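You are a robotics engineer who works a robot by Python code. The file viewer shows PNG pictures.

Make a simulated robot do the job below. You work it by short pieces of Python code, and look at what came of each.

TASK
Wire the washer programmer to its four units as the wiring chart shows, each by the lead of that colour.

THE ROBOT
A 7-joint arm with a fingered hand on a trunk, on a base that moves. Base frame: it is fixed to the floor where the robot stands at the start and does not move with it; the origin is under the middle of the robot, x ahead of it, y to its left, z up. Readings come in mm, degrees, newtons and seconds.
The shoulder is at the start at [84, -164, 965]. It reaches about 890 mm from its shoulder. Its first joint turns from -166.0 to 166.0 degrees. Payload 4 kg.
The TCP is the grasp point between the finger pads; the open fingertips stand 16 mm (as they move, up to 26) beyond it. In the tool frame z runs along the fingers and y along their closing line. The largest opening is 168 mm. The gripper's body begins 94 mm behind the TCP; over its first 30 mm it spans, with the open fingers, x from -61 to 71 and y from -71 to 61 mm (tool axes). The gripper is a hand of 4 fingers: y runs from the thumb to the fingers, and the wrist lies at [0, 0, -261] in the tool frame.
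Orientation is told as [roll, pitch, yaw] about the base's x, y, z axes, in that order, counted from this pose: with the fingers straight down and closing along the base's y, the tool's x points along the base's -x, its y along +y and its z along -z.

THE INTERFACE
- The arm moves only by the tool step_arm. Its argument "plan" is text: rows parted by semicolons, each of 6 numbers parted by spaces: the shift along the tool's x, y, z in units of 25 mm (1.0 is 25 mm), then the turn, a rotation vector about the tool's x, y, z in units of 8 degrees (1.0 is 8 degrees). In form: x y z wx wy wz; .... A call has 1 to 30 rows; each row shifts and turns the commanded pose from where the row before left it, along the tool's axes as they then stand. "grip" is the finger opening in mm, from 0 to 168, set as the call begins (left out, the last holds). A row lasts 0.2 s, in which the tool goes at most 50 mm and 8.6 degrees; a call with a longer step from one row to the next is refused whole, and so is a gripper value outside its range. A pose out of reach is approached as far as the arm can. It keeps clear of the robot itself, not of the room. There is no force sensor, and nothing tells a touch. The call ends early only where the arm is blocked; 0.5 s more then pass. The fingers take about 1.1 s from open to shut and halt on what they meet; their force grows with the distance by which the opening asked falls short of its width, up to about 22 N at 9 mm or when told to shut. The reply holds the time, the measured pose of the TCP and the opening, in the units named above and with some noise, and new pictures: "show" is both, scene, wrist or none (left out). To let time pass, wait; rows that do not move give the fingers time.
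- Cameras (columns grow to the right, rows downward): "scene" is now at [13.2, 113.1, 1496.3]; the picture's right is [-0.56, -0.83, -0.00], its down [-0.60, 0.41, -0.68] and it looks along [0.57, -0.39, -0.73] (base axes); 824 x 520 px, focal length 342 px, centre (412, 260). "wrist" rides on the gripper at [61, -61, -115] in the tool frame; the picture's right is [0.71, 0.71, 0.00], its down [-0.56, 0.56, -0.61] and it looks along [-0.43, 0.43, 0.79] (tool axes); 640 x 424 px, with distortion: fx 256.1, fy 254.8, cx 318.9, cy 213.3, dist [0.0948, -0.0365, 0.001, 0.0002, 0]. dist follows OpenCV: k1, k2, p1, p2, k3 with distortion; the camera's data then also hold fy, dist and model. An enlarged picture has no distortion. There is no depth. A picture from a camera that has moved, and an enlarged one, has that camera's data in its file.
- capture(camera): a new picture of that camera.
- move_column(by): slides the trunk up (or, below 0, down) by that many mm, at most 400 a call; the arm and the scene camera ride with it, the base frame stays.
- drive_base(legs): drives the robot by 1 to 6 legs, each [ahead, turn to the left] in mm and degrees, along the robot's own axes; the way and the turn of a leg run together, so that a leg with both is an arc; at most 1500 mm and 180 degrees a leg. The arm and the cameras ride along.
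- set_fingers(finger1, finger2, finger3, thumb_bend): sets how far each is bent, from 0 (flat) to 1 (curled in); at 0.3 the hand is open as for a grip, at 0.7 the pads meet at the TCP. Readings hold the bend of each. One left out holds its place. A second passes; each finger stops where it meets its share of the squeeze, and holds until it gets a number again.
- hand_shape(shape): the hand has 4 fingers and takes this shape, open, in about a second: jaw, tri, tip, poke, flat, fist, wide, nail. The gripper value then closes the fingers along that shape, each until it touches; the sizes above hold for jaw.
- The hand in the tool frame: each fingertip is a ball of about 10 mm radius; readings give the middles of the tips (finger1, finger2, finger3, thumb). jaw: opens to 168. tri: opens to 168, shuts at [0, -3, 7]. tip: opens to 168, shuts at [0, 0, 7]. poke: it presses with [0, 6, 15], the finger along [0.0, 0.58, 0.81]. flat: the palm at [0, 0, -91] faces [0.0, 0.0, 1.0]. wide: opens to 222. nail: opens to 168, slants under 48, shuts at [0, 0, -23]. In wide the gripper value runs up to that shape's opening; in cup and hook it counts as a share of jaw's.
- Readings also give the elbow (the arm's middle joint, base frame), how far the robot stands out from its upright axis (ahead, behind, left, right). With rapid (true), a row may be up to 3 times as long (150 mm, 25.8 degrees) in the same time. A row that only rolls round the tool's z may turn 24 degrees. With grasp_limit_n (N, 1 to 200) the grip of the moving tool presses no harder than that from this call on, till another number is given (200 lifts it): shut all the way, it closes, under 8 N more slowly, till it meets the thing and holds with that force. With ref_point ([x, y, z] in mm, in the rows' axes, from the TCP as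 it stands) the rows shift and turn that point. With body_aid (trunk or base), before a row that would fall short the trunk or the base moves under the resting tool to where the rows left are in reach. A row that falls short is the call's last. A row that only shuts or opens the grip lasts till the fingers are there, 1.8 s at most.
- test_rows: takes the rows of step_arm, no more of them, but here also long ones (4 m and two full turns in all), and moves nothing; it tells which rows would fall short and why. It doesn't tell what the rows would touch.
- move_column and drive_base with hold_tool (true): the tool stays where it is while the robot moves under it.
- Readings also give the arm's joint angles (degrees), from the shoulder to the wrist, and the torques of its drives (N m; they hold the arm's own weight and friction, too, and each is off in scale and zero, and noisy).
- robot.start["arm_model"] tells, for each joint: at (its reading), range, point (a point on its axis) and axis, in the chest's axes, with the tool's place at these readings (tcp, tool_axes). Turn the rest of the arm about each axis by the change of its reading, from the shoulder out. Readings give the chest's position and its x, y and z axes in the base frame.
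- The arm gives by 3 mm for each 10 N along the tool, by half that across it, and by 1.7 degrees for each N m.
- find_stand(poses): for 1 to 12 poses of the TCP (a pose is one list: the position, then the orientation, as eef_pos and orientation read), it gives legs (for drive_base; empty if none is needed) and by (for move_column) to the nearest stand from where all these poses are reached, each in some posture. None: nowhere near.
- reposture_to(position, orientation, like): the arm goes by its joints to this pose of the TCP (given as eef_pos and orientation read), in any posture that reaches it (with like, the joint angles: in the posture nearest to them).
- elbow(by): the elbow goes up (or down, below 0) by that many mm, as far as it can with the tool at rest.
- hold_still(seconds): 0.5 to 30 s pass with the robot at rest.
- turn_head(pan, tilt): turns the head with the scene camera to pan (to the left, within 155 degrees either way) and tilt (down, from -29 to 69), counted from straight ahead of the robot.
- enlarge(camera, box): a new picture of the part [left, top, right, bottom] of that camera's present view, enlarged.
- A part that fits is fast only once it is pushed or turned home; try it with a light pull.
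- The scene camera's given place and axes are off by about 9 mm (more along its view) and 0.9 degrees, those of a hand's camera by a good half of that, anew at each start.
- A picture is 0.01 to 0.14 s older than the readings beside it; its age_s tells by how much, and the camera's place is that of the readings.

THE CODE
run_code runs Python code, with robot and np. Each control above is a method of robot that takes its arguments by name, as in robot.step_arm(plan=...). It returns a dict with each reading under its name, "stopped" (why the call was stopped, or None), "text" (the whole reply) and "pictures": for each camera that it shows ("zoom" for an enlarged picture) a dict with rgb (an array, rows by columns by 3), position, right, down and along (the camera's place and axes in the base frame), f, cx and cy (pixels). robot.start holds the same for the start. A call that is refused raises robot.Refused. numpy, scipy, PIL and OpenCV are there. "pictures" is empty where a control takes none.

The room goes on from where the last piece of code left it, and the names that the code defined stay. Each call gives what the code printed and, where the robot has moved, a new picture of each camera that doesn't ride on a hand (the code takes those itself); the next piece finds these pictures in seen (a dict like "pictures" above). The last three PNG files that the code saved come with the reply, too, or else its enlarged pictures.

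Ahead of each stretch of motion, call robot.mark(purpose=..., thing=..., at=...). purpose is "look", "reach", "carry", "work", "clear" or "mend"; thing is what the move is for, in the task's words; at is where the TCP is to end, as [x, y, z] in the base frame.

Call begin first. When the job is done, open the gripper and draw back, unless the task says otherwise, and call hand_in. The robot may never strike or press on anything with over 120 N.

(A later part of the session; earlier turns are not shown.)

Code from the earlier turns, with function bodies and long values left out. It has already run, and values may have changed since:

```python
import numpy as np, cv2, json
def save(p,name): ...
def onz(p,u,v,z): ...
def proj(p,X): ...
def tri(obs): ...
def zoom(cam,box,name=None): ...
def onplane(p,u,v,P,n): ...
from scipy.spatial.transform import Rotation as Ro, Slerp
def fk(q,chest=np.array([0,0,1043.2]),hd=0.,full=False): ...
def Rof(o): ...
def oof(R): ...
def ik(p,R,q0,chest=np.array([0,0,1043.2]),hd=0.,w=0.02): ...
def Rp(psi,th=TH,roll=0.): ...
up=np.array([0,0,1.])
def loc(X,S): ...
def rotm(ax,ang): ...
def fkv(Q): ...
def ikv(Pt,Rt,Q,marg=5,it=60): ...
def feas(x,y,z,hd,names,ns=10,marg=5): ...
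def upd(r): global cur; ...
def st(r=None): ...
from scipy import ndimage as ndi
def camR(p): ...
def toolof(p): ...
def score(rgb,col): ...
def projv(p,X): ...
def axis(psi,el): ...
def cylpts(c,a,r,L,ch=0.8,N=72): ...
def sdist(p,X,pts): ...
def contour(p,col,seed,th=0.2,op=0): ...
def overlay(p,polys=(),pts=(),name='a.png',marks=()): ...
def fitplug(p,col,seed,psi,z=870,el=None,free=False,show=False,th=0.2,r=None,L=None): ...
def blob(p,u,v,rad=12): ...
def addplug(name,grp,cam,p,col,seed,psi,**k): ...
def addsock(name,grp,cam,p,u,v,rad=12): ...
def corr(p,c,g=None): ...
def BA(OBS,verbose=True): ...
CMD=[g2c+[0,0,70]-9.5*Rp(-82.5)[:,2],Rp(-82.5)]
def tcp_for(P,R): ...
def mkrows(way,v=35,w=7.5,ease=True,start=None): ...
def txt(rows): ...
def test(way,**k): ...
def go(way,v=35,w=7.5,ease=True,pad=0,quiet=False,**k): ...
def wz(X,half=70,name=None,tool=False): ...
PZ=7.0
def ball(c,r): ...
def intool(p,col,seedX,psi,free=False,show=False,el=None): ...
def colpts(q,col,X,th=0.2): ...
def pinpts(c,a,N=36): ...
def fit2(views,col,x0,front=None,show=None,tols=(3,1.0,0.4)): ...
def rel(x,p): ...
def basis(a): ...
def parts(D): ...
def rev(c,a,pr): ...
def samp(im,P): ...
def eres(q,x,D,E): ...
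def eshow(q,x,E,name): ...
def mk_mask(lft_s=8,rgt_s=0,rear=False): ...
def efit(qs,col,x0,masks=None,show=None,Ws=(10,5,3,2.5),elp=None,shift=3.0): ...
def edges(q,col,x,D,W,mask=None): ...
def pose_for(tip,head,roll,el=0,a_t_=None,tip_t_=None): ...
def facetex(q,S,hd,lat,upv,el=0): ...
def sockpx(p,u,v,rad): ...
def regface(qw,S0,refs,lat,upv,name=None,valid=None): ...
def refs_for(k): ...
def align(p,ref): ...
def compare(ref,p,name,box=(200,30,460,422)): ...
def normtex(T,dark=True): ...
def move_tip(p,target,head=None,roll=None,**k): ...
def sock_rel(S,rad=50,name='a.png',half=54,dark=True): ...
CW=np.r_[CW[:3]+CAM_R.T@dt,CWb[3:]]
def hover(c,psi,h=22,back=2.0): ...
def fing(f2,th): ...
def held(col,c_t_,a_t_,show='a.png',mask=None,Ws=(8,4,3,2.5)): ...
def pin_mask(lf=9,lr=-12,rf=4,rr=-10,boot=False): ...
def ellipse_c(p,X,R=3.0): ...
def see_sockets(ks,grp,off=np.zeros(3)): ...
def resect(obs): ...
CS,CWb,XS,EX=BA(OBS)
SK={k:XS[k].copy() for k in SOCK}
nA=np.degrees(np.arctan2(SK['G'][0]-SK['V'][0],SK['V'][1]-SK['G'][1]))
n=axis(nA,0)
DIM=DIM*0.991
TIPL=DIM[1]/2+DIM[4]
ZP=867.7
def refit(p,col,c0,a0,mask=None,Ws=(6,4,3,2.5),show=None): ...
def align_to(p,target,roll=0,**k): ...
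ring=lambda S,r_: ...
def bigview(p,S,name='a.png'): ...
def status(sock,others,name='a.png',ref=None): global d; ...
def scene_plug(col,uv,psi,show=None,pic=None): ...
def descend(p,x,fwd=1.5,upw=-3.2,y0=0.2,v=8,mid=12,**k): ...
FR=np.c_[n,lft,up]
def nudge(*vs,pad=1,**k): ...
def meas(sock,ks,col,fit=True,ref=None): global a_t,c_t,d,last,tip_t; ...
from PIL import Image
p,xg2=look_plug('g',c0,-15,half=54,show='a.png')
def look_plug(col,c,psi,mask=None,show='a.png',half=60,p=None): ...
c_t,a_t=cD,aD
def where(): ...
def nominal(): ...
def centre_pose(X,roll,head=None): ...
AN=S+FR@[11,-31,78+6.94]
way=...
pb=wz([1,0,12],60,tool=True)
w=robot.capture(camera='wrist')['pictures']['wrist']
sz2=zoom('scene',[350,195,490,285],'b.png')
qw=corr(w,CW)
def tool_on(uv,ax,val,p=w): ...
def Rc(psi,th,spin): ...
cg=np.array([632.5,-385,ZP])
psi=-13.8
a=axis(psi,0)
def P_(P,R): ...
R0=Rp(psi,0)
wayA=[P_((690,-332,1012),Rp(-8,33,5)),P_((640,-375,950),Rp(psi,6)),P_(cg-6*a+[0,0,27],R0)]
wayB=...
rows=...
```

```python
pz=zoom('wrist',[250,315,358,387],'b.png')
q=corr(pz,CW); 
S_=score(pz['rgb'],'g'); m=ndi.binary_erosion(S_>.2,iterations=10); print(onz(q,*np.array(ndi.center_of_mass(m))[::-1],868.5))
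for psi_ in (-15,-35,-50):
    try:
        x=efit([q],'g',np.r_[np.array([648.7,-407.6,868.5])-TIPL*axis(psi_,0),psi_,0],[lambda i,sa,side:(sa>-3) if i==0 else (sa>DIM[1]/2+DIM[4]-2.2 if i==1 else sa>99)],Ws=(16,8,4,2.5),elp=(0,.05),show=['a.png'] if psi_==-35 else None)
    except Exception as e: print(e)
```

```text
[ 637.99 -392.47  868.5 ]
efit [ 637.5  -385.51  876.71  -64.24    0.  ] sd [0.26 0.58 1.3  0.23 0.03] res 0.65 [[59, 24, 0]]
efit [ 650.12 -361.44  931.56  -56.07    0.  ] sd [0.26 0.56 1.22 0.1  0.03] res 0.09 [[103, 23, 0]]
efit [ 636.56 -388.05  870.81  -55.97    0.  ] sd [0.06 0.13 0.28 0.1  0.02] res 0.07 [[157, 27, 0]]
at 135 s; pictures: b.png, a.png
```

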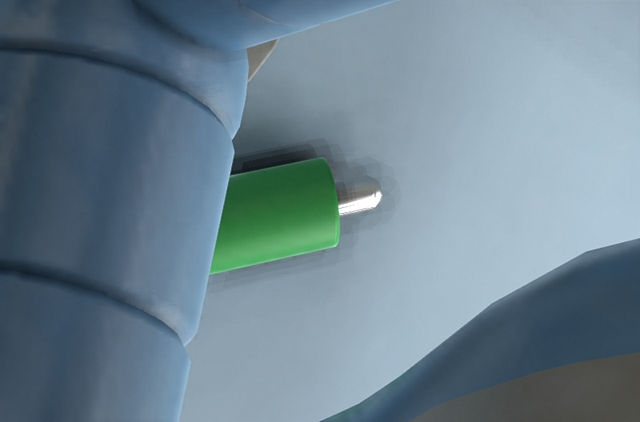

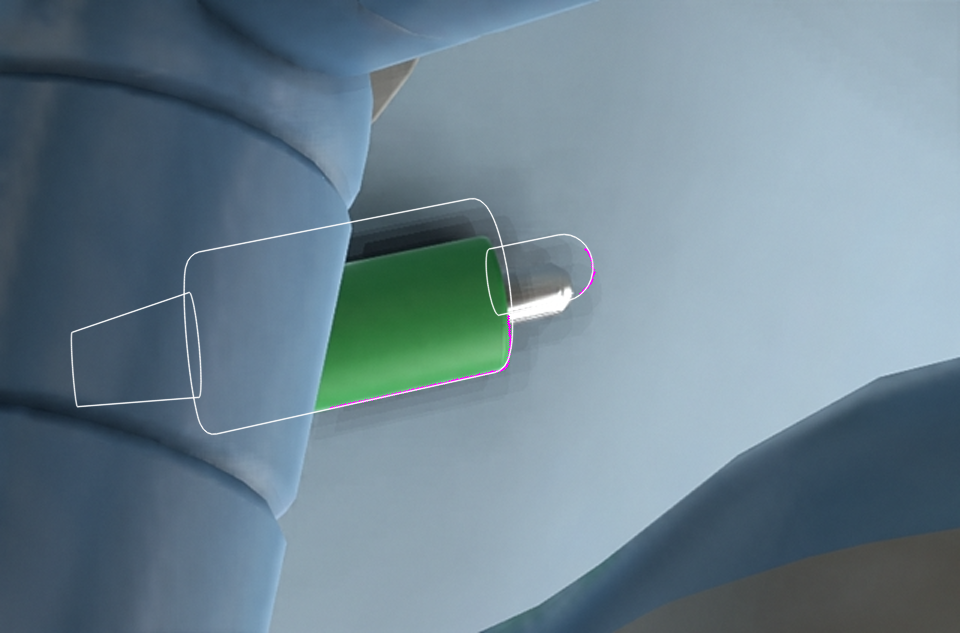

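```python
cg=np.array([636.5,-388.5,ZP]); psi=-56.; a=axis(psi,0); R0=Rp(psi,0)
wayA=[P_((690,-330,1014),Rp(-12,36,8)),P_((640,-370,960),Rp(-42,8)),P_(cg-6*a+[0,0,30],R0)]
test(wayA,v=30)
robot.mark(purpose='reach',thing='green lead, plug for POMPA',at=[float(v) for v in cg-6*a+[0,0,10]])
go(wayA,v=30,pad=0,grip=64,grasp_limit_n=20)
print(cur['fingertips'],cur['shape'],cur['finger_gap'])
w=robot.capture(camera='wrist')['pictures']['wrist']
Image.fromarray(w['rgb']).resize((1280,848),Image.LANCZOS).save('w.png')
p,x=look_plug('g',cg,psi)
```

```text
11 rows: every row is in reach
fingertips at the last pose, as now bent (base frame): [[706.0, -492.0, 925.0], [626.0, -388.0, 902.0], [646.0, -404.0, 957.0], [648.0, -374.0, 898.0]]
STOPPED clock: 137.1
eef_pos: [658.0, -352.5, 972.5]
orientation: [2.1, 13.8, 143.0]
finger_gap: 64.6
shape: tip
bend: [0.06, 0.55, 0.05, 0.55]
fingertips: [[121.3, -0.8, -11.0], [0.1, 41.7, 6.7], [-124.2, 0.2, -13.0], [0.2, -42.7, 7.1]]
joint angles: [7.2, 29.3, 41.3, 64.2, 4.5, 60.7, 87.0]
joint torques: [5.67, 5.12, -15.46, -4.19, 1.16, -0.64, 0.27]
elbow: [387.4, -137.6, 1268.0]
joints allow a turn about the tool's z of: [80.0, -270.0]
trunk travel left (down, up): [-579.0, 11.0]
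robot x, y, heading: [-3.0, 1.7, 0.7]
stands out: [764.0, 255.0, 267.0, 443.0]
chest position: [0.4, 2.7, 1094.2]
chest axes: [[1.0, 0.0066, -0.0005], [-0.0066, 1.0, -0.0027], [0.0004, 0.0028, 1.0]]
head pan, tilt: [-34.3, 46.8]
stopped in row 11: the arm was blocked; the commanded pose is now the measured one
t 137.1 err [24.86 31.03 67.8 ] [-16.31   8.35 141.85] q [7.2, 29.3, 41.3, 64.2, 4.5, 60.7, 87.0] 
 bend [0.06, 0.55, 0.05, 0.55] tips [0.1, 41.7, 6.7] [0.2, -42.7, 7.1] chest z 1094.2
[[121.3, -0.8, -11.0], [0.1, 41.7, 6.7], [-124.2, 0.2, -13.0], [0.2, -42.7, 7.1]] tip 64.6
efit [ 635.55 -383.87  871.13  -57.13    0.  ] sd [0.08 0.05 0.19 0.05 0.03] res 0.19 [[236, 27, 80]]
 in tool [-23.34  33.99 100.16] axis [0.91 0.33 0.24] fwd 49.4 up -82.4
at 137 s; pictures: scene, w.png, a.png
```

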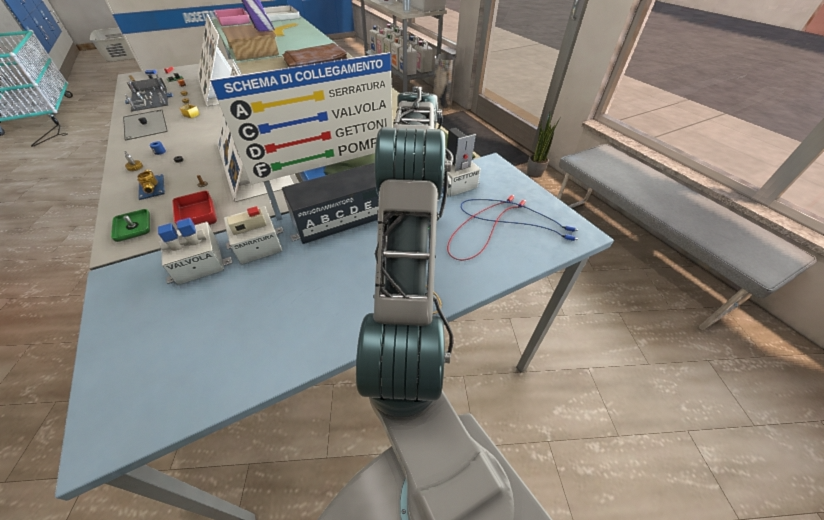

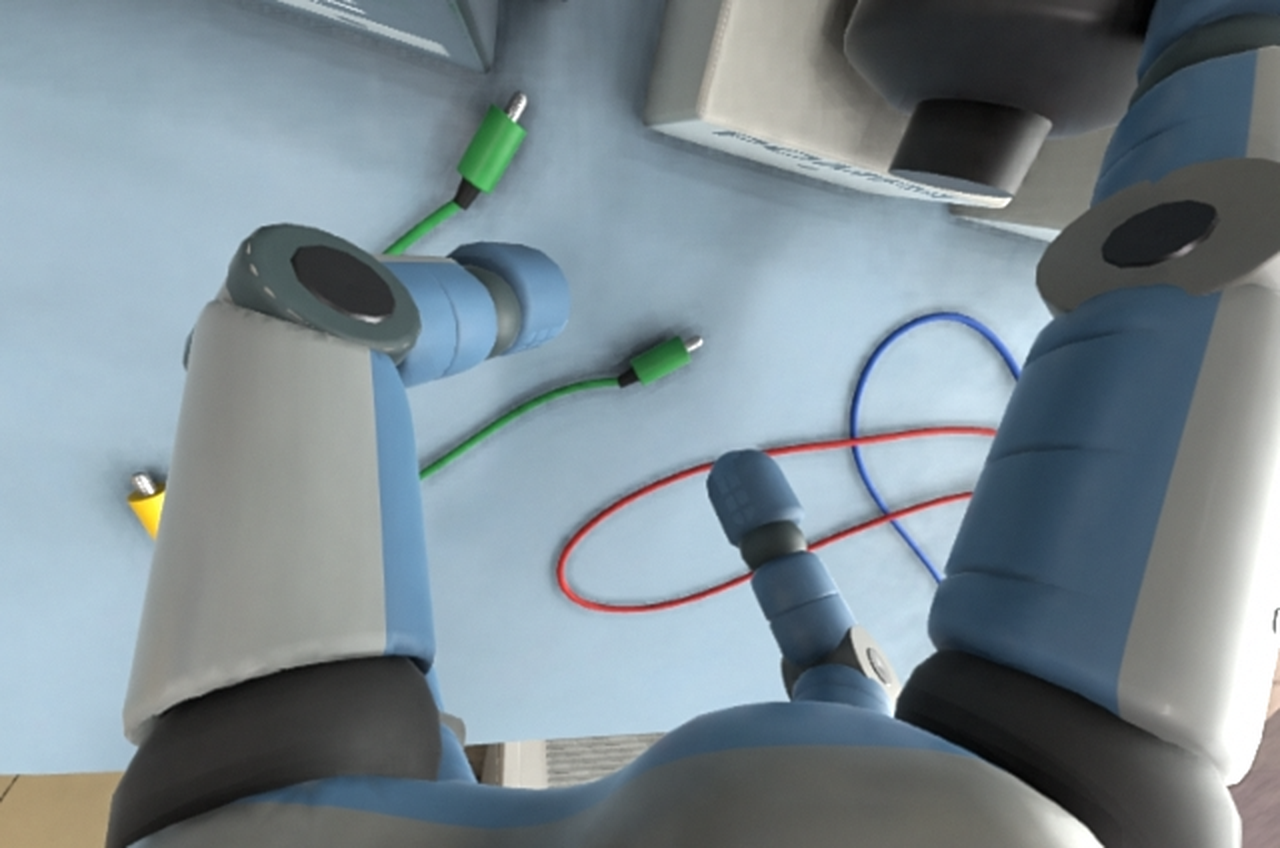

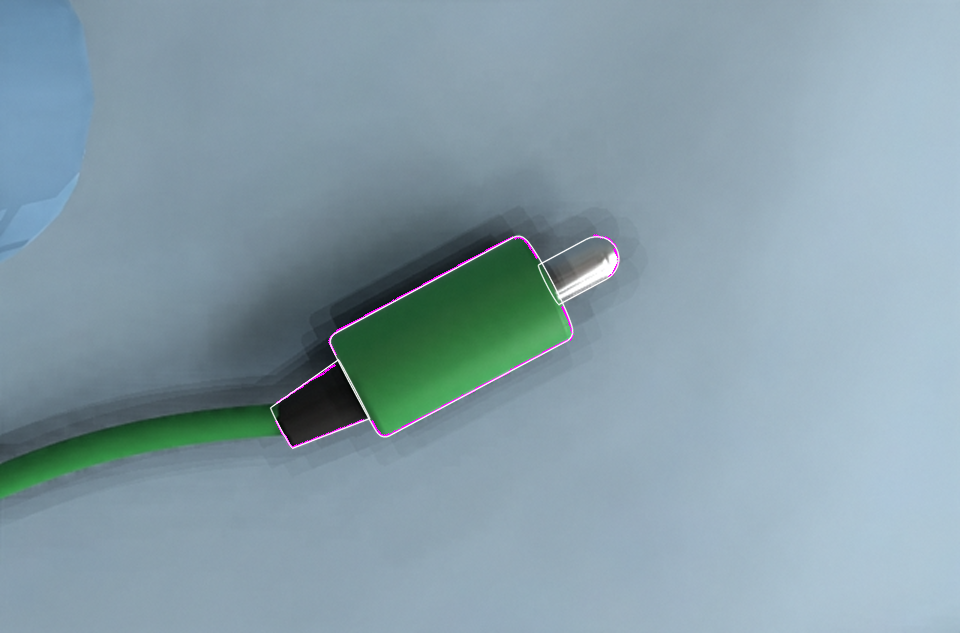

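```python
R0=np.diag([-1.,1,-1])
Rm=Rof(cur['orientation']); print(Rm, Rp(-37,13.8))
CMD[:]=[np.array(cur['eef_pos']),Rm]
robot.mark(purpose='mend',thing='front finger off the pump',at=[640.,-350.,990.])
go([(CMD[0]+[-14,6,16],Rm)],v=14,pad=1)
print(cur['joint torques'],cur['robot x, y, heading'],cur['chest position'],cur['chest axes'],cur['fingertips'])
```

```text
[[ 0.78 -0.61  0.17]
 [-0.58 -0.79 -0.17]
 [ 0.24  0.04 -0.97]] [[ 0.78 -0.6   0.19]
 [-0.58 -0.8  -0.14]
 [ 0.24  0.   -0.97]]
t 138.1 err [-1.1 -1.  -2.6] [ 2.23  0.91 -3.13] q [7.4, 30.1, 38.9, 65.2, 3.6, 64.4, 90.0] 
 bend [0.05, 0.55, 0.05, 0.55] tips [0.1, 41.7, 6.7] [0.2, -42.7, 7.1] chest z 1094.7
[0.84, 0.61, -15.26, -6.99, 0.08, -0.3, 0.0] [-3.2, 1.7, 0.7] [-0.4, 0.4, 1094.7] [[1.0, 0.0077, 0.0], [-0.0077, 1.0, -0.0002], [0.0, 0.0002, 1.0]] [[123.8, 0.0, -14.1], [0.1, 41.7, 6.7], [-124.2, 0.2, -13.0], [0.2, -42.7, 7.1]]
at 138 s; pictures: scene
```

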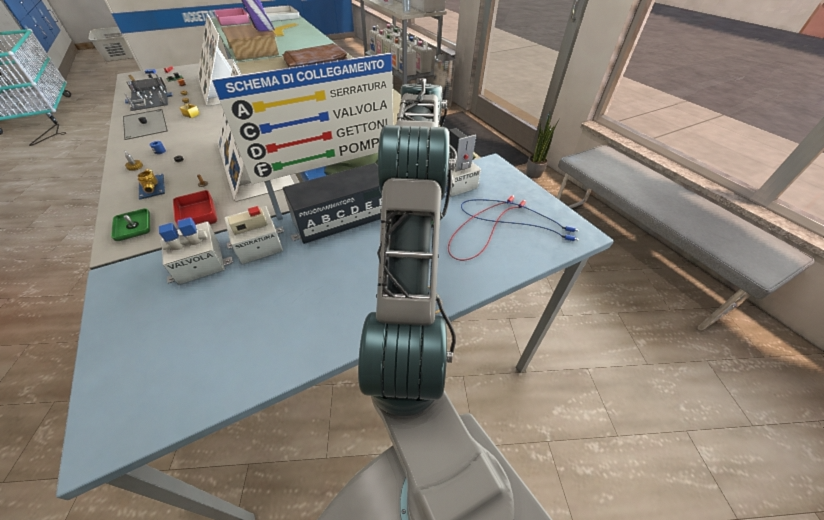

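```python
CMD[:]=[np.array(cur['eef_pos']),Rof(cur['orientation'])]
r=upd(robot.hand_shape(shape='jaw')); print(r['fingertips'],r['shape'],r['stopped'],r['joint torques'],r['eef_pos'],r['orientation'])
CMD[:]=[np.array(cur['eef_pos']),Rof(cur['orientation'])]
w=robot.capture(camera='wrist')['pictures']['wrist']
Image.fromarray(w['rgb']).resize((1280,848),Image.LANCZOS).save('w.png')
p,x=look_plug('g',cg,psi)
sz=zoom('scene',[270,170,407,257]); qs=corr(sz,CS)
overlay(qs,[ring(SK[k],4.1) for k in 'ABCDE'],name='b.png')
```

```text
[[93.4, 0.1, 6.0], [0.3, 91.5, 7.3], [-95.2, 0.4, 6.1], [-0.4, -91.4, 6.2]] jaw None [0.26, 0.53, -15.78, -6.59, 0.08, -0.4, -0.04] [643.0, -347.7, 985.6] [0.9, 11.6, 139.6]
efit [ 638.29 -388.42  869.72  -55.99    0.  ] sd [0.08 0.06 0.23 0.06 0.03] res 0.22 [[234, 28, 79]]
 in tool [ -0.8   30.24 119.97] axis [0.94 0.27 0.2 ] fwd 79.3 up -80.4
at 139 s; pictures: scene, w.png, a.png, b.png
```

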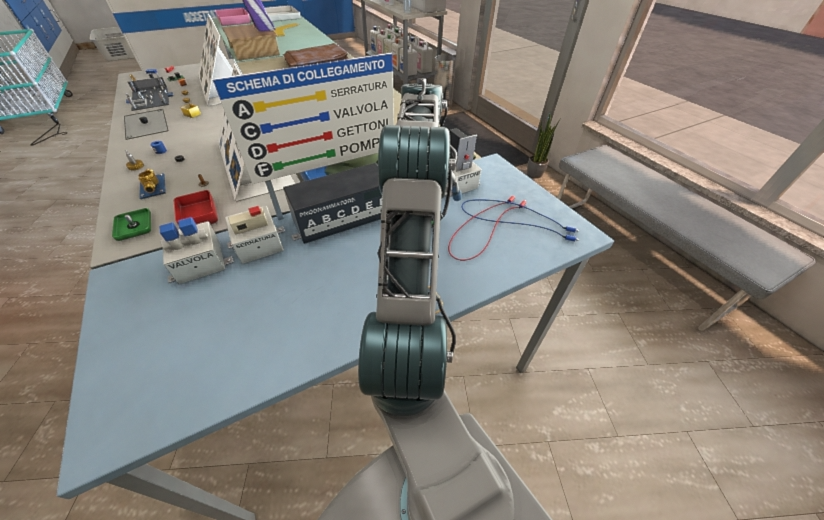

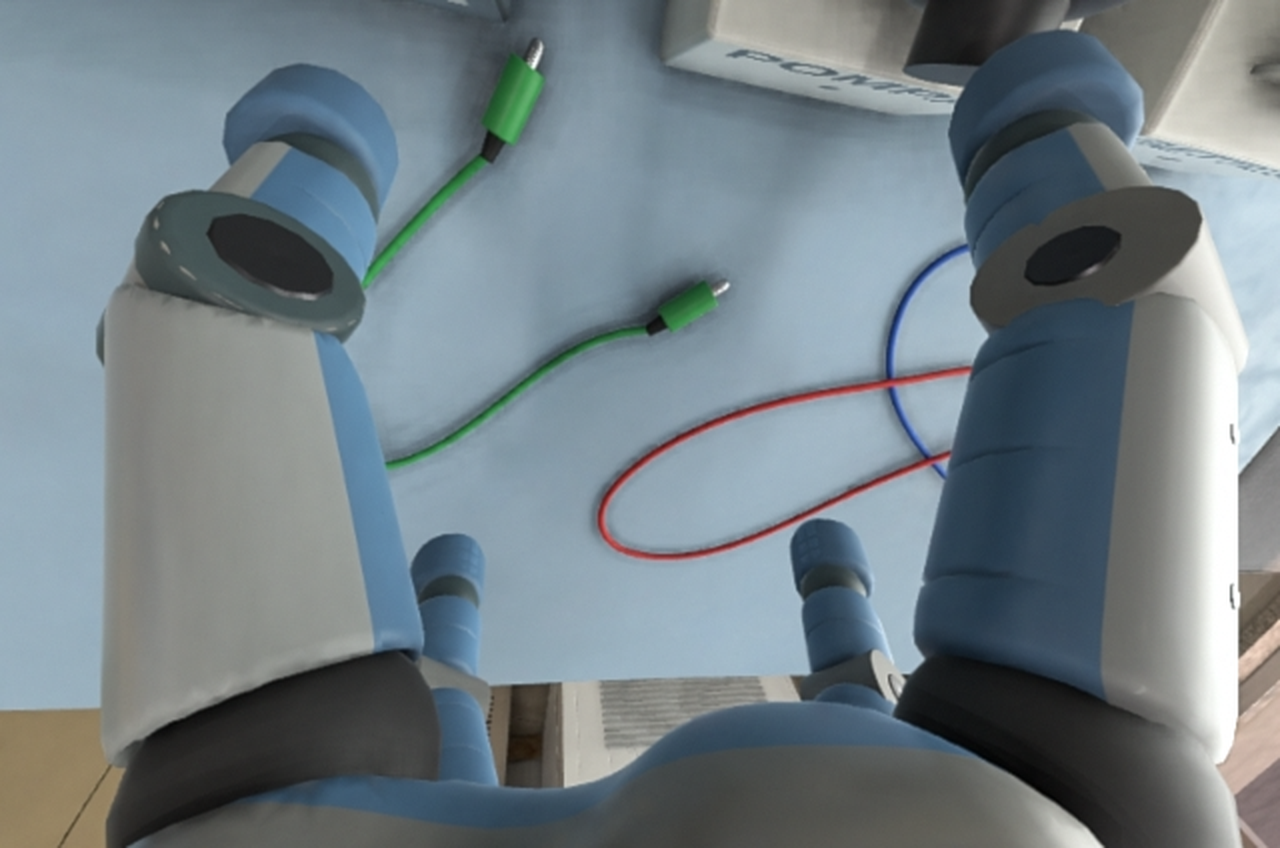

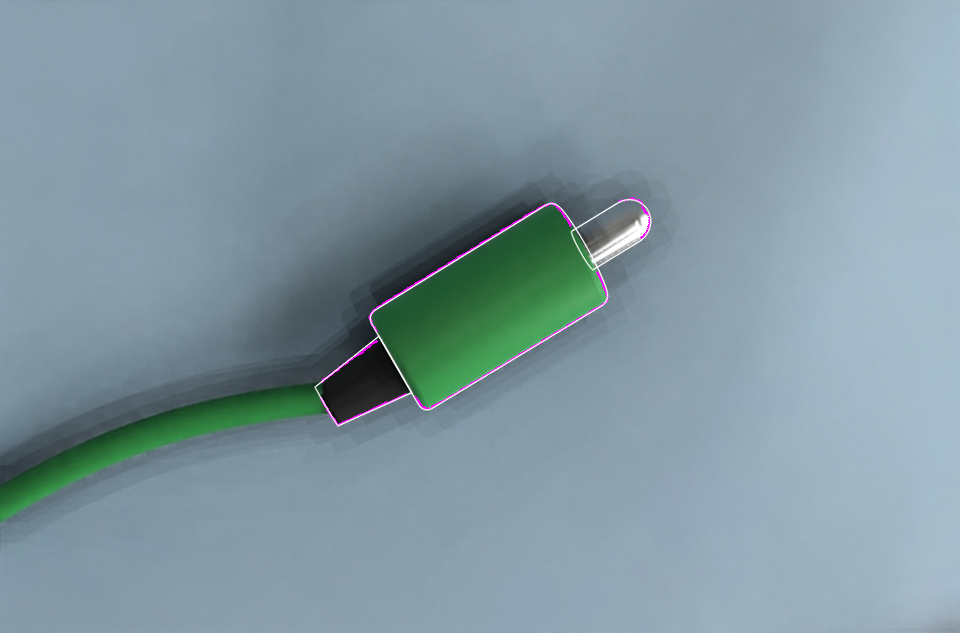

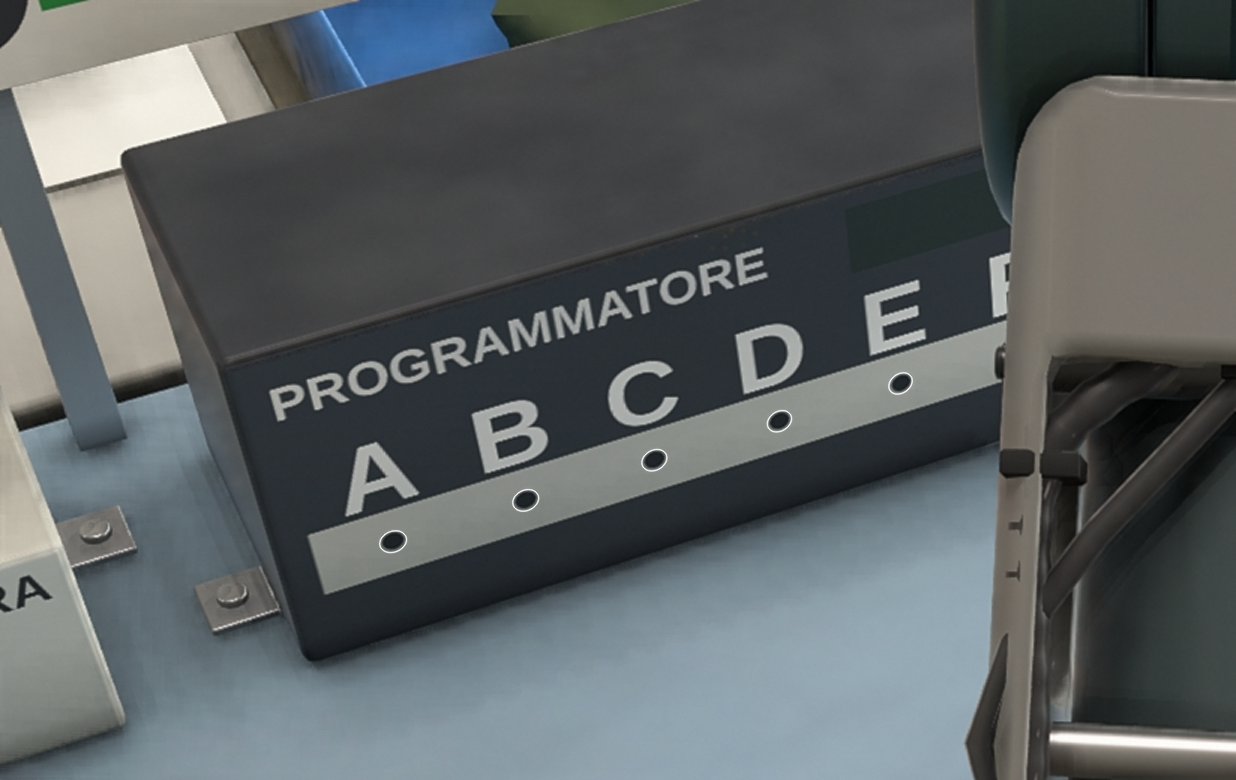

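```python
def hand_pts(tips):
    """spheres (tool frame) for the four fingers with the tips' radii given, palm, wrist and camera"""
    P=[];Rr=[];N=[]
    for nm,u,r in zip(('f1','f2','f3','th'),([1,0],[0,1],[-1,0],[0,-1]),tips):
        rs=[9,17,42,94,126]; kx=np.interp(r,rs,[47,53,63,76,86]); kz=np.interp(r,rs,[-43,-43,-47,-55,-61]); tz=np.interp(r,[94,126],[7,-15])
        ch=[(40,-115,18),(42,-92,16),(kx,kz,14),(r+(kx-r)*.33,tz+(kz-tz)*.33,11),(r,tz,9.5)]
        for i in range(4):
            for s in np.linspace(0,1,5):
                x_,z_,r_=np.array(ch[i])*(1-s)+np.array(ch[i+1])*s; P.append([u[0]*x_,u[1]*x_,z_]); Rr.append(r_); N.append(nm+('tip' if i==3 else ''))
    for z_,r_ in [(-125,36),(-160,38),(-200,45),(-261,58)]: P.append([0,0,z_]); Rr.append(r_); N.append('wrist')
    P.append([63,-63,-120]); Rr.append(22); N.append('cam')
    return np.array(P,float),np.array(Rr),np.array(N)
BOX=[('prog','F',(0,115),(-34,245),(-40,79))]+[(k,k,(0,95),(-58,58),(-40,39)) for k in 'PGSV']+[('pump','P',(18,100),(-40,36),(39,110)),('inlet','P',(-2,20),(-14,14),(59,87)),('coin','G',(15,70),(-31,31),(39,152)),('coil','V',(15,75),(-40,40),(39,104)),('lock','S',(10,80),(-40,40),(39,88)),('chart','D',(115,140),(-140,300),(90,420))]
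def clear(way,tips,start=None,show=4):
    rows,ps=mkrows(way,v=6,w=2,ease=False,start=start); P,Rr,N=hand_pts(tips); best={}
    for i,(p_,R_) in enumerate(ps):
        X=p_+P@R_.T; D={'table':np.where(X[:,0]>345+.11*(X[:,1]+300)-40,X[:,2]-861.3-Rr,999)}
        for nm,k,*b in BOX:
            L=(X-SK[k])@FR; b=np.array(b,float); D[nm]=np.linalg.norm(np.maximum(np.maximum(b[:,0]-L,L-b[:,1]),0),axis=1)-Rr
        for nm,dd in D.items():
            for grp,mk in (('tip',np.char.endswith(N,'tip')),('',~np.char.endswith(N,'tip'))):
                j=np.where(mk)[0][dd[mk].argmin()]
                if (nm,grp) not in best or dd[j]<best[nm,grp][0]: best[nm,grp]=(round(dd[j],1),nm,str(N[j]),round((i+1)/len(ps),2))
    print('clear:',[(float(b[0]),)+b[1:] for b in sorted(best.values())[:show]])
cg=np.r_[x[:2],868.5]; psi=x[3]; a=axis(psi,0); Rd=Rp(psi,0)
wayA=[P_(cg-6*a+[0,0,60],Rd),P_(cg-6*a+[0,0,26],Rd)]
clear(wayA,[94]*4); clear(wayA,[42]*4); test(wayA)
wayB=[P_(cg-6*a+[0,0,3],Rd),P_(cg-6*a+[0,0,30],Rp(-40,12)),P_(cg-6*a+[0,0,70],Rp(-15,60))]
clear(wayB,[42,16,42,16],start=wayA[-1])
wayC=[P_(SK['P']-50*n+[0,0,16],Rc(nA,72,45)),P_(SK['P']-19*n+[0,0,3],Rc(nA,78,45))]
clear(wayC,[16]*4,start=wayB[-1])
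```

```text
clear: [(3.1, 'inlet', 'f1tip', 0.06), (3.4, 'pump', 'cam', 1.0), (12.8, 'inlet', 'cam', 1.0), (15.5, 'prog', 'thtip', 0.47)]
clear: [(3.4, 'pump', 'cam', 1.0), (12.8, 'inlet', 'cam', 1.0), (23.7, 'table', 'f1tip', 1.0), (33.8, 'P', 'th', 1.0)]
5 rows: every row is in reach
fingertips at the last pose, as now bent (base frame): [[686.0, -462.0, 897.0], [557.0, -436.0, 896.0], [580.0, -305.0, 897.0], [709.0, -333.0, 896.0]]
clear: [(-7.3, 'inlet', 'cam', 0.1), (1.0, 'pump', 'cam', 0.05), (1.0, 'table', 'f3tip', 0.1), (16.1, 'table', 'f2', 0.1)]
clear: [(2.9, 'table', 'f2', 1.0), (7.1, 'P', 'thtip', 1.0), (15.7, 'table', 'f2tip', 1.0), (20.0, 'P', 'th', 1.0)]
at 139 s; pictures: scene
```

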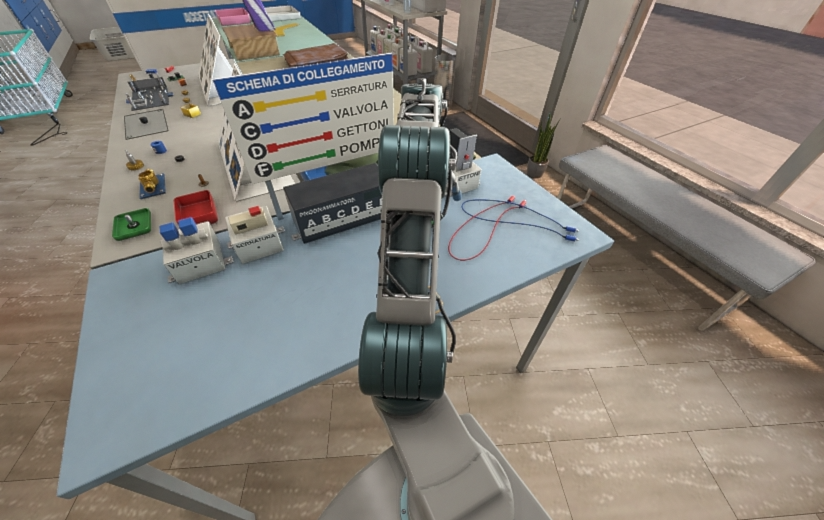

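```python
qw=corr(w,CW)
for uv in [(390,465),(480,415),(570,350),(650,328),(370,285),(480,160),(600,520),(680,440)]: print(uv,onz(qw,uv[0]/2,uv[1]/2,863.3))
qs=corr(sz2,CS)
for uv in [(270,165),(240,240),(228,300),(250,350),(290,368),(322,371)]: print('s',uv,onz(qs,*uv,863.3 if uv[1]<340 else 876))
Rh=Rp(-12,0)
wayH=[P_((620,-300,925),Rp(-22,3)),P_((606,-282,885),Rh),P_((598,-281,871.8),Rh)]
wayI=[P_((440,-288,871.8),Rh),P_((446,-288,905),Rh)]
clear(wayH,[60]*4); clear(wayH+wayI,[22]*4); test(wayH+wayI,v=25)
```

```text
(390, 465) [ 545.91 -238.09  863.3 ]
(480, 415) [ 575.68 -285.56  863.3 ]
(570, 350) [ 612.67 -331.95  863.3 ]
(650, 328) [ 624.99 -372.08  863.3 ]
(370, 285) [ 641.5  -245.28  863.3 ]
(480, 160) [ 693.93 -296.    863.3 ]
(600, 520) [ 500.64 -350.84  863.3 ]
(680, 440) [ 557.75 -395.33  863.3 ]
s (270, 165) [ 697.87 -301.96  863.3 ]
s (240, 240) [ 657.81 -259.01  863.3 ]
s (228, 300) [ 624.76 -231.79  863.3 ]
s (250, 350) [ 579.7  -216.58  876.  ]
s (290, 368) [ 559.9  -225.71  876.  ]
s (322, 371) [ 550.26 -236.84  876.  ]
clear: [(1.0, 'table', 'f1tip', 1.0), (18.2, 'table', 'f1', 1.0), (36.1, 'inlet', 'f1tip', 0.04), (38.7, 'inlet', 'f1', 0.04)]
clear: [(1.0, 'table', 'f1tip', 0.42), (16.3, 'table', 'f1', 0.89), (48.5, 'prog', 'cam', 0.36), (60.9, 'inlet', 'f1', 0.02)]
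15 rows: every row is in reach
fingertips at the last pose, as now bent (base frame): [[537.0, -309.0, 908.0], [426.0, -379.0, 907.0], [352.0, -269.0, 908.0], [464.0, -200.0, 907.0]]
at 139 s; pictures: scene
```

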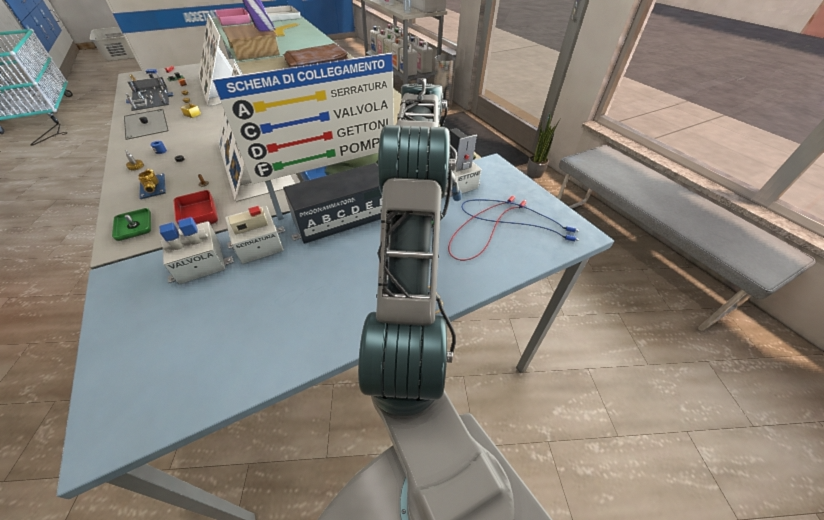

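```python
wayH=[P_((630,-302,930),Rp(-24,4)),P_((627,-282,890),Rh),P_((622,-280,872),Rh)]
wayI=[P_((440,-288,871.8),Rh),P_((446,-288,908),Rh)]
clear(wayH,[55]*4); clear(wayH+wayI,[17]*4)
robot.mark(purpose='mend',thing='green lead',at=[440.,-288.,879.])
go(wayH,v=22,grip=14)
print(cur['fingertips'],np.array(cur['eef_pos'])+PZ*Rh[:,2],cur['joint torques'])
if not cur['stopped']:
    go(wayI,v=20)
w=robot.capture(camera='wrist')['pictures']['wrist']
Image.fromarray(w['rgb']).resize((1280,848),Image.LANCZOS).save('w.png')
sz=zoom('scene',[350,190,510,310],'sz.png')
```

```text
clear: [(1.2, 'table', 'f1tip', 1.0), (18.2, 'table', 'f1', 1.0), (28.6, 'prog', 'cam', 1.0), (40.3, 'inlet', 'f1tip', 0.05)]
clear: [(1.0, 'table', 'f1tip', 0.78), (16.0, 'table', 'f1', 0.78), (28.7, 'prog', 'cam', 0.37), (62.0, 'inlet', 'f1', 0.02)]
t 141.0 err [-0.8  2.6  1.9] [ 0.2  -0.04  0.  ] q [6.1, 28.1, 44.8, 75.5, -0.2, 59.8, 68.5] 
 bend [0.58, 0.59, 0.59, 0.62] tips [0.3, 33.0, 7.0] [-0.3, -27.0, 6.4] chest z 1094.8
[[33.6, 0.6, 7.5], [0.3, 33.0, 7.0], [-32.2, 0.8, 7.3], [-0.3, -27.0, 6.4]] [ 621.2 -277.4  873.9] [1.32, 0.24, -15.36, -6.17, 0.04, -0.02, -0.08]
t 144.1 err [-0.6 -1.3  1.3] [ 0.08 -0.12  0.  ] q [1.6, 51.5, 18.7, 111.0, -0.1, 50.4, 49.5] 
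 bend [0.67, 0.67, 0.67, 0.67] tips [-0.3, 15.7, 6.9] [0.2, -15.6, 7.2] chest z 1096.9
at 144 s; pictures: scene, w.png, sz.png
```

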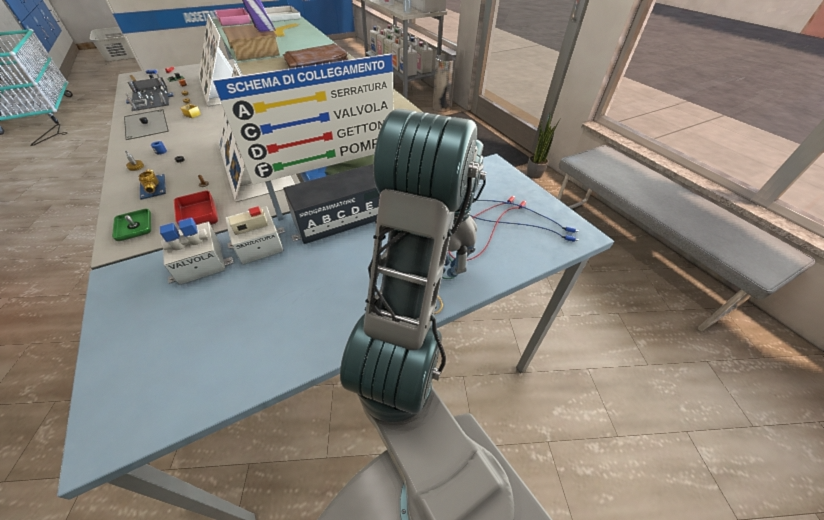

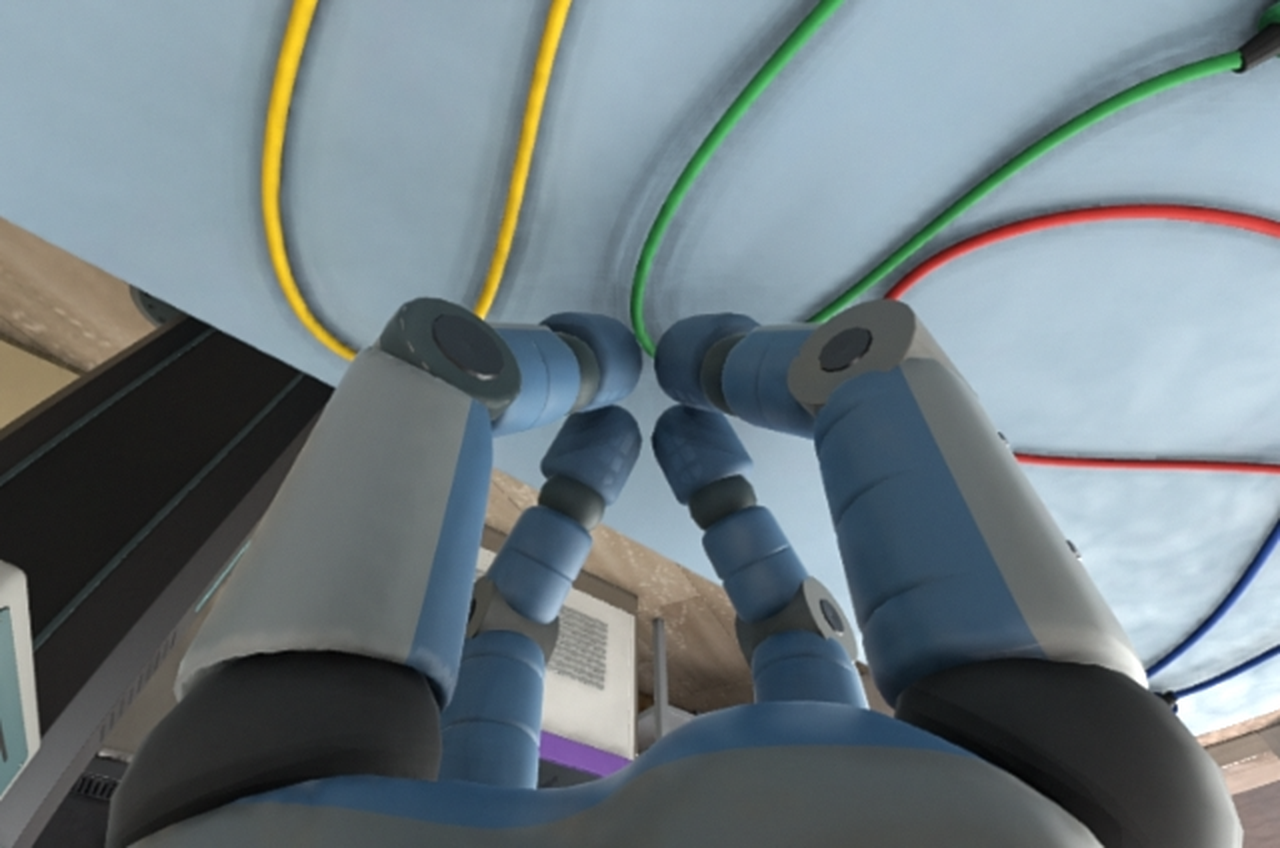

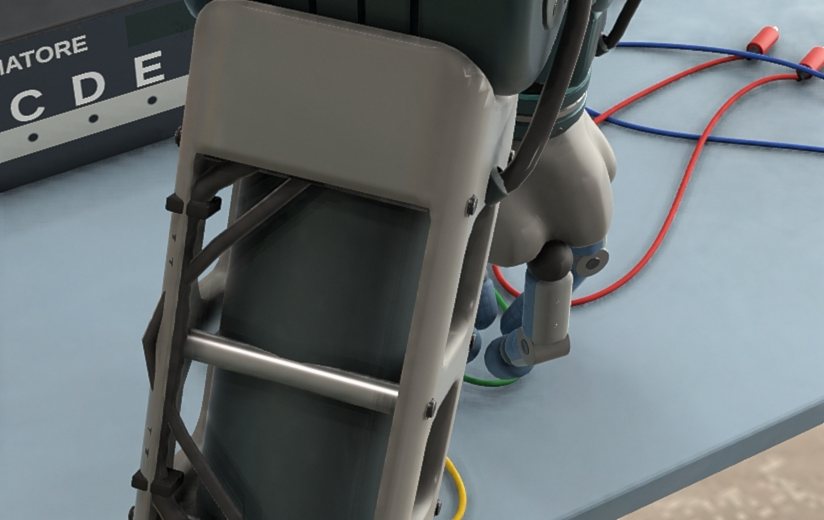

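```python
qw=corr(w,CW)
for uv in [(1243,62),(1100,110),(950,215),(820,318),(828,0),(720,130),(645,260),(650,355)]: print(uv,onz(qw,uv[0]/2,uv[1]/2,863.3))
s3=zoom('scene',[425,235,480,290],'a.png'); qs=corr(s3,CS)
pz=zoom('wrist',[270,120,380,230],'b.png')
```

```text
(1243, 62) [ 591.35 -376.87  863.3 ]
(1100, 110) [ 564.76 -356.59  863.3 ]
(950, 215) [ 526.6  -346.54  863.3 ]
(820, 318) [ 481.26 -338.76  863.3 ]
(828, 0) [ 542.4  -277.92  863.3 ]
(720, 130) [ 507.07 -272.86  863.3 ]
(645, 260) [ 465.12 -275.29  863.3 ]
(650, 355) [ 436.25 -296.68  863.3 ]
at 144 s; pictures: a.png, b.png
```

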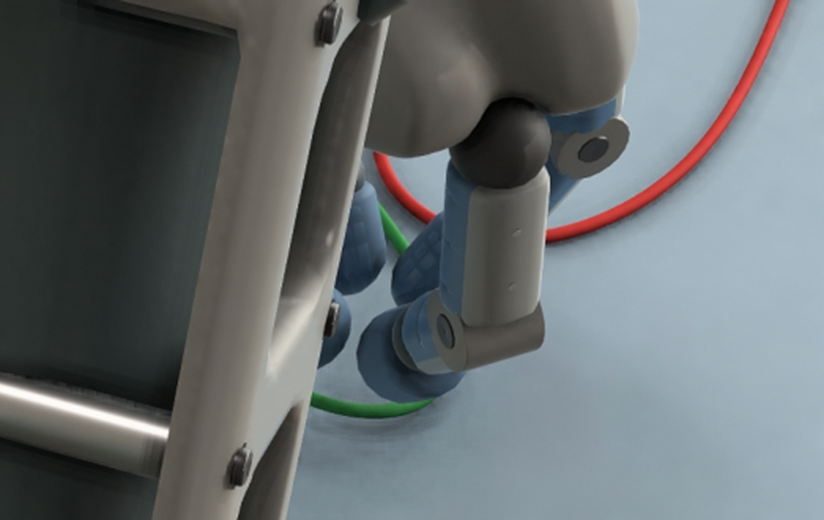

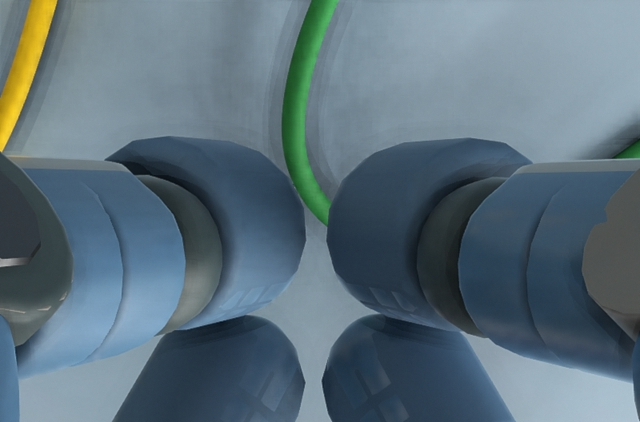

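```python
way=[P_((606,-288,912),Rp(-8,0))]
clear(way,[42]*4)
robot.mark(purpose='reach',thing='green lead, plug for F',at=[612.,-289.,878.])
go(way,v=35,grip=64)
w=robot.capture(camera='wrist')['pictures']['wrist']
Image.fromarray(w['rgb']).resize((1280,848),Image.LANCZOS).save('w.png')
print(cur['fingertips'])
```

```text
clear: [(37.3, 'table', 'f1tip', 0.04), (53.7, 'table', 'f1', 0.04), (54.7, 'prog', 'f1', 1.0), (71.8, 'prog', 'f1tip', 1.0)]
t 145.7 err [0.  1.5 1.9] [ 0.21  0.07 -0.2 ] q [5.5, 31.1, 40.0, 76.0, -0.3, 64.2, 62.5] 
 bend [0.55, 0.55, 0.55, 0.55] tips [-0.2, 41.6, 7.3] [-0.2, -41.1, 7.6] chest z 1096.9
[[40.8, 0.2, 6.9], [-0.2, 41.6, 7.3], [-42.0, 0.0, 5.8], [-0.2, -41.1, 7.6]]
at 146 s; pictures: scene, w.png
```

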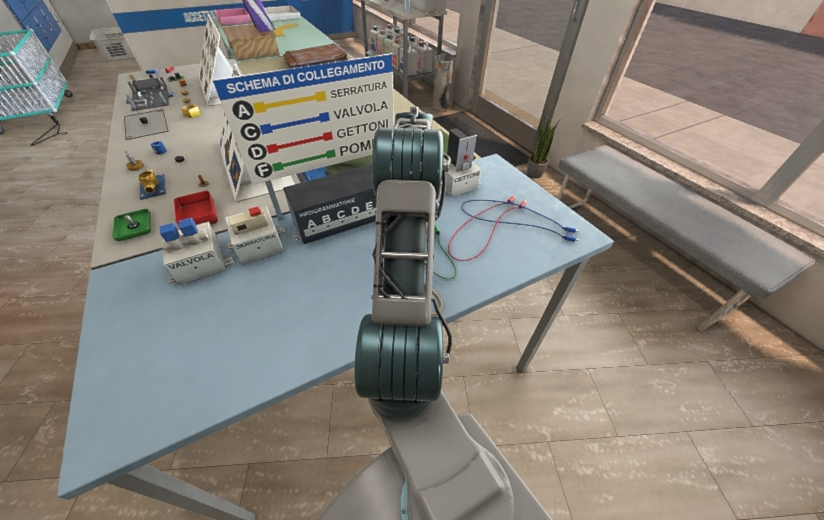

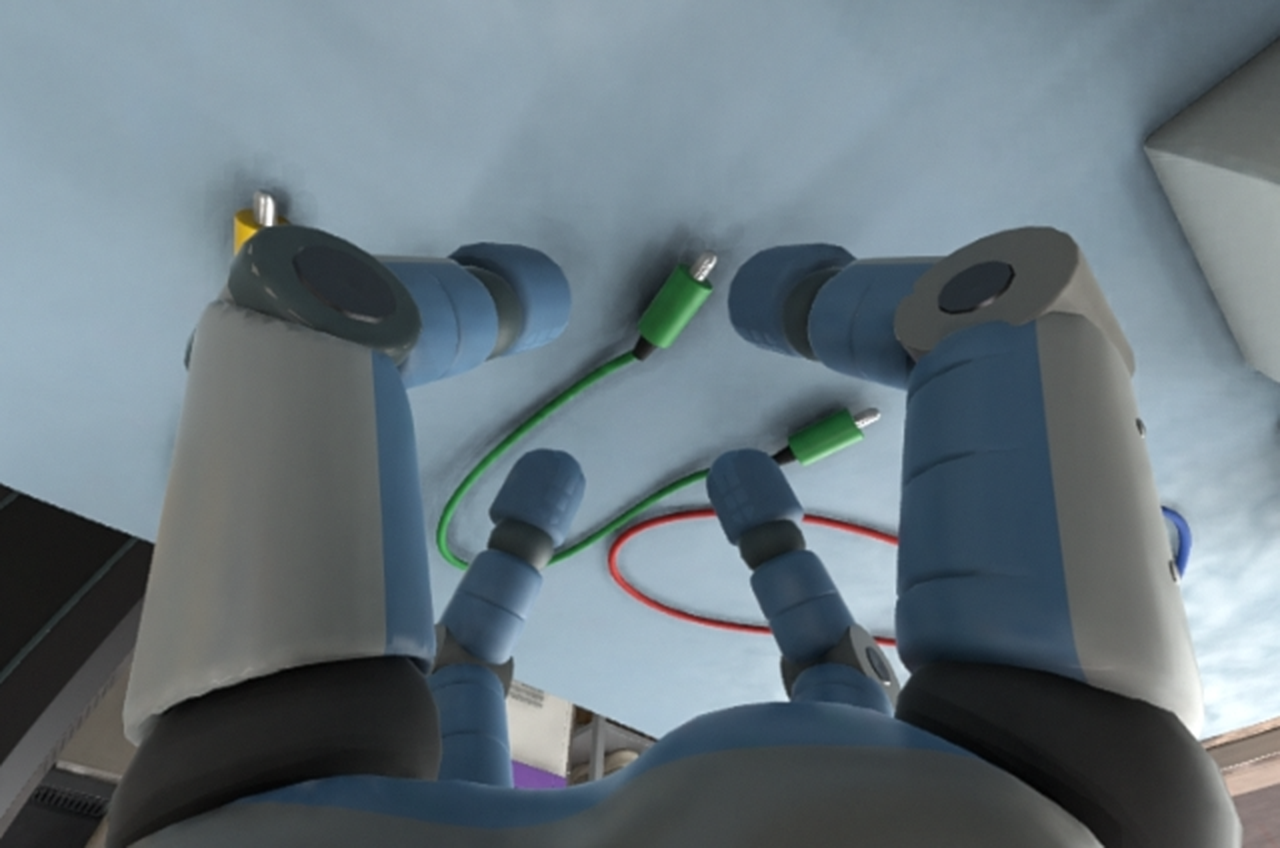

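```python
qw=corr(w,CW)
c0=onz(qw,675/2,307/2,868.5); p,x=look_plug('g',c0,3,show='a.png')
c0=onz(qw,826/2,436/2,868.5); p2,xg2=look_plug('g',c0,-5,show='b.png')
a=axis(x[3],0); l=np.cross(up,a)
for uv in [(635,357),(600,376),(560,402),(500,448),(450,510)]:
    X=onz(qw,uv[0]/2,uv[1]/2,863.5)-x[:3]; print(uv,'%.1f %.1f'%(X@a,X@l))
```

```text
efit [ 618.72 -289.56  871.03    5.      1.77] sd [0.04 0.03 0.1  0.07 0.21] res 0.11 [[322, 50, 56]]
 in tool [13.77 -1.   49.58] axis [ 0.97 -0.23 -0.03] fwd 39.8 up -20.4
efit [ 610.92 -375.49  869.97  -16.14    0.  ] sd [0.06 0.11 0.13 0.06 0.03] res 0.15 [[254, 41, 34]]
 in tool [18.22 85.18 50.18] axis [ 0.99  0.14 -0.  ] fwd 43.4 up -17.7
(635, 357) -27.5 -1.4
(600, 376) -42.1 5.8
(560, 402) -61.7 13.4
(500, 448) -97.6 24.4
(450, 510) -146.4 29.2
at 146 s; pictures: a.png, b.png
```

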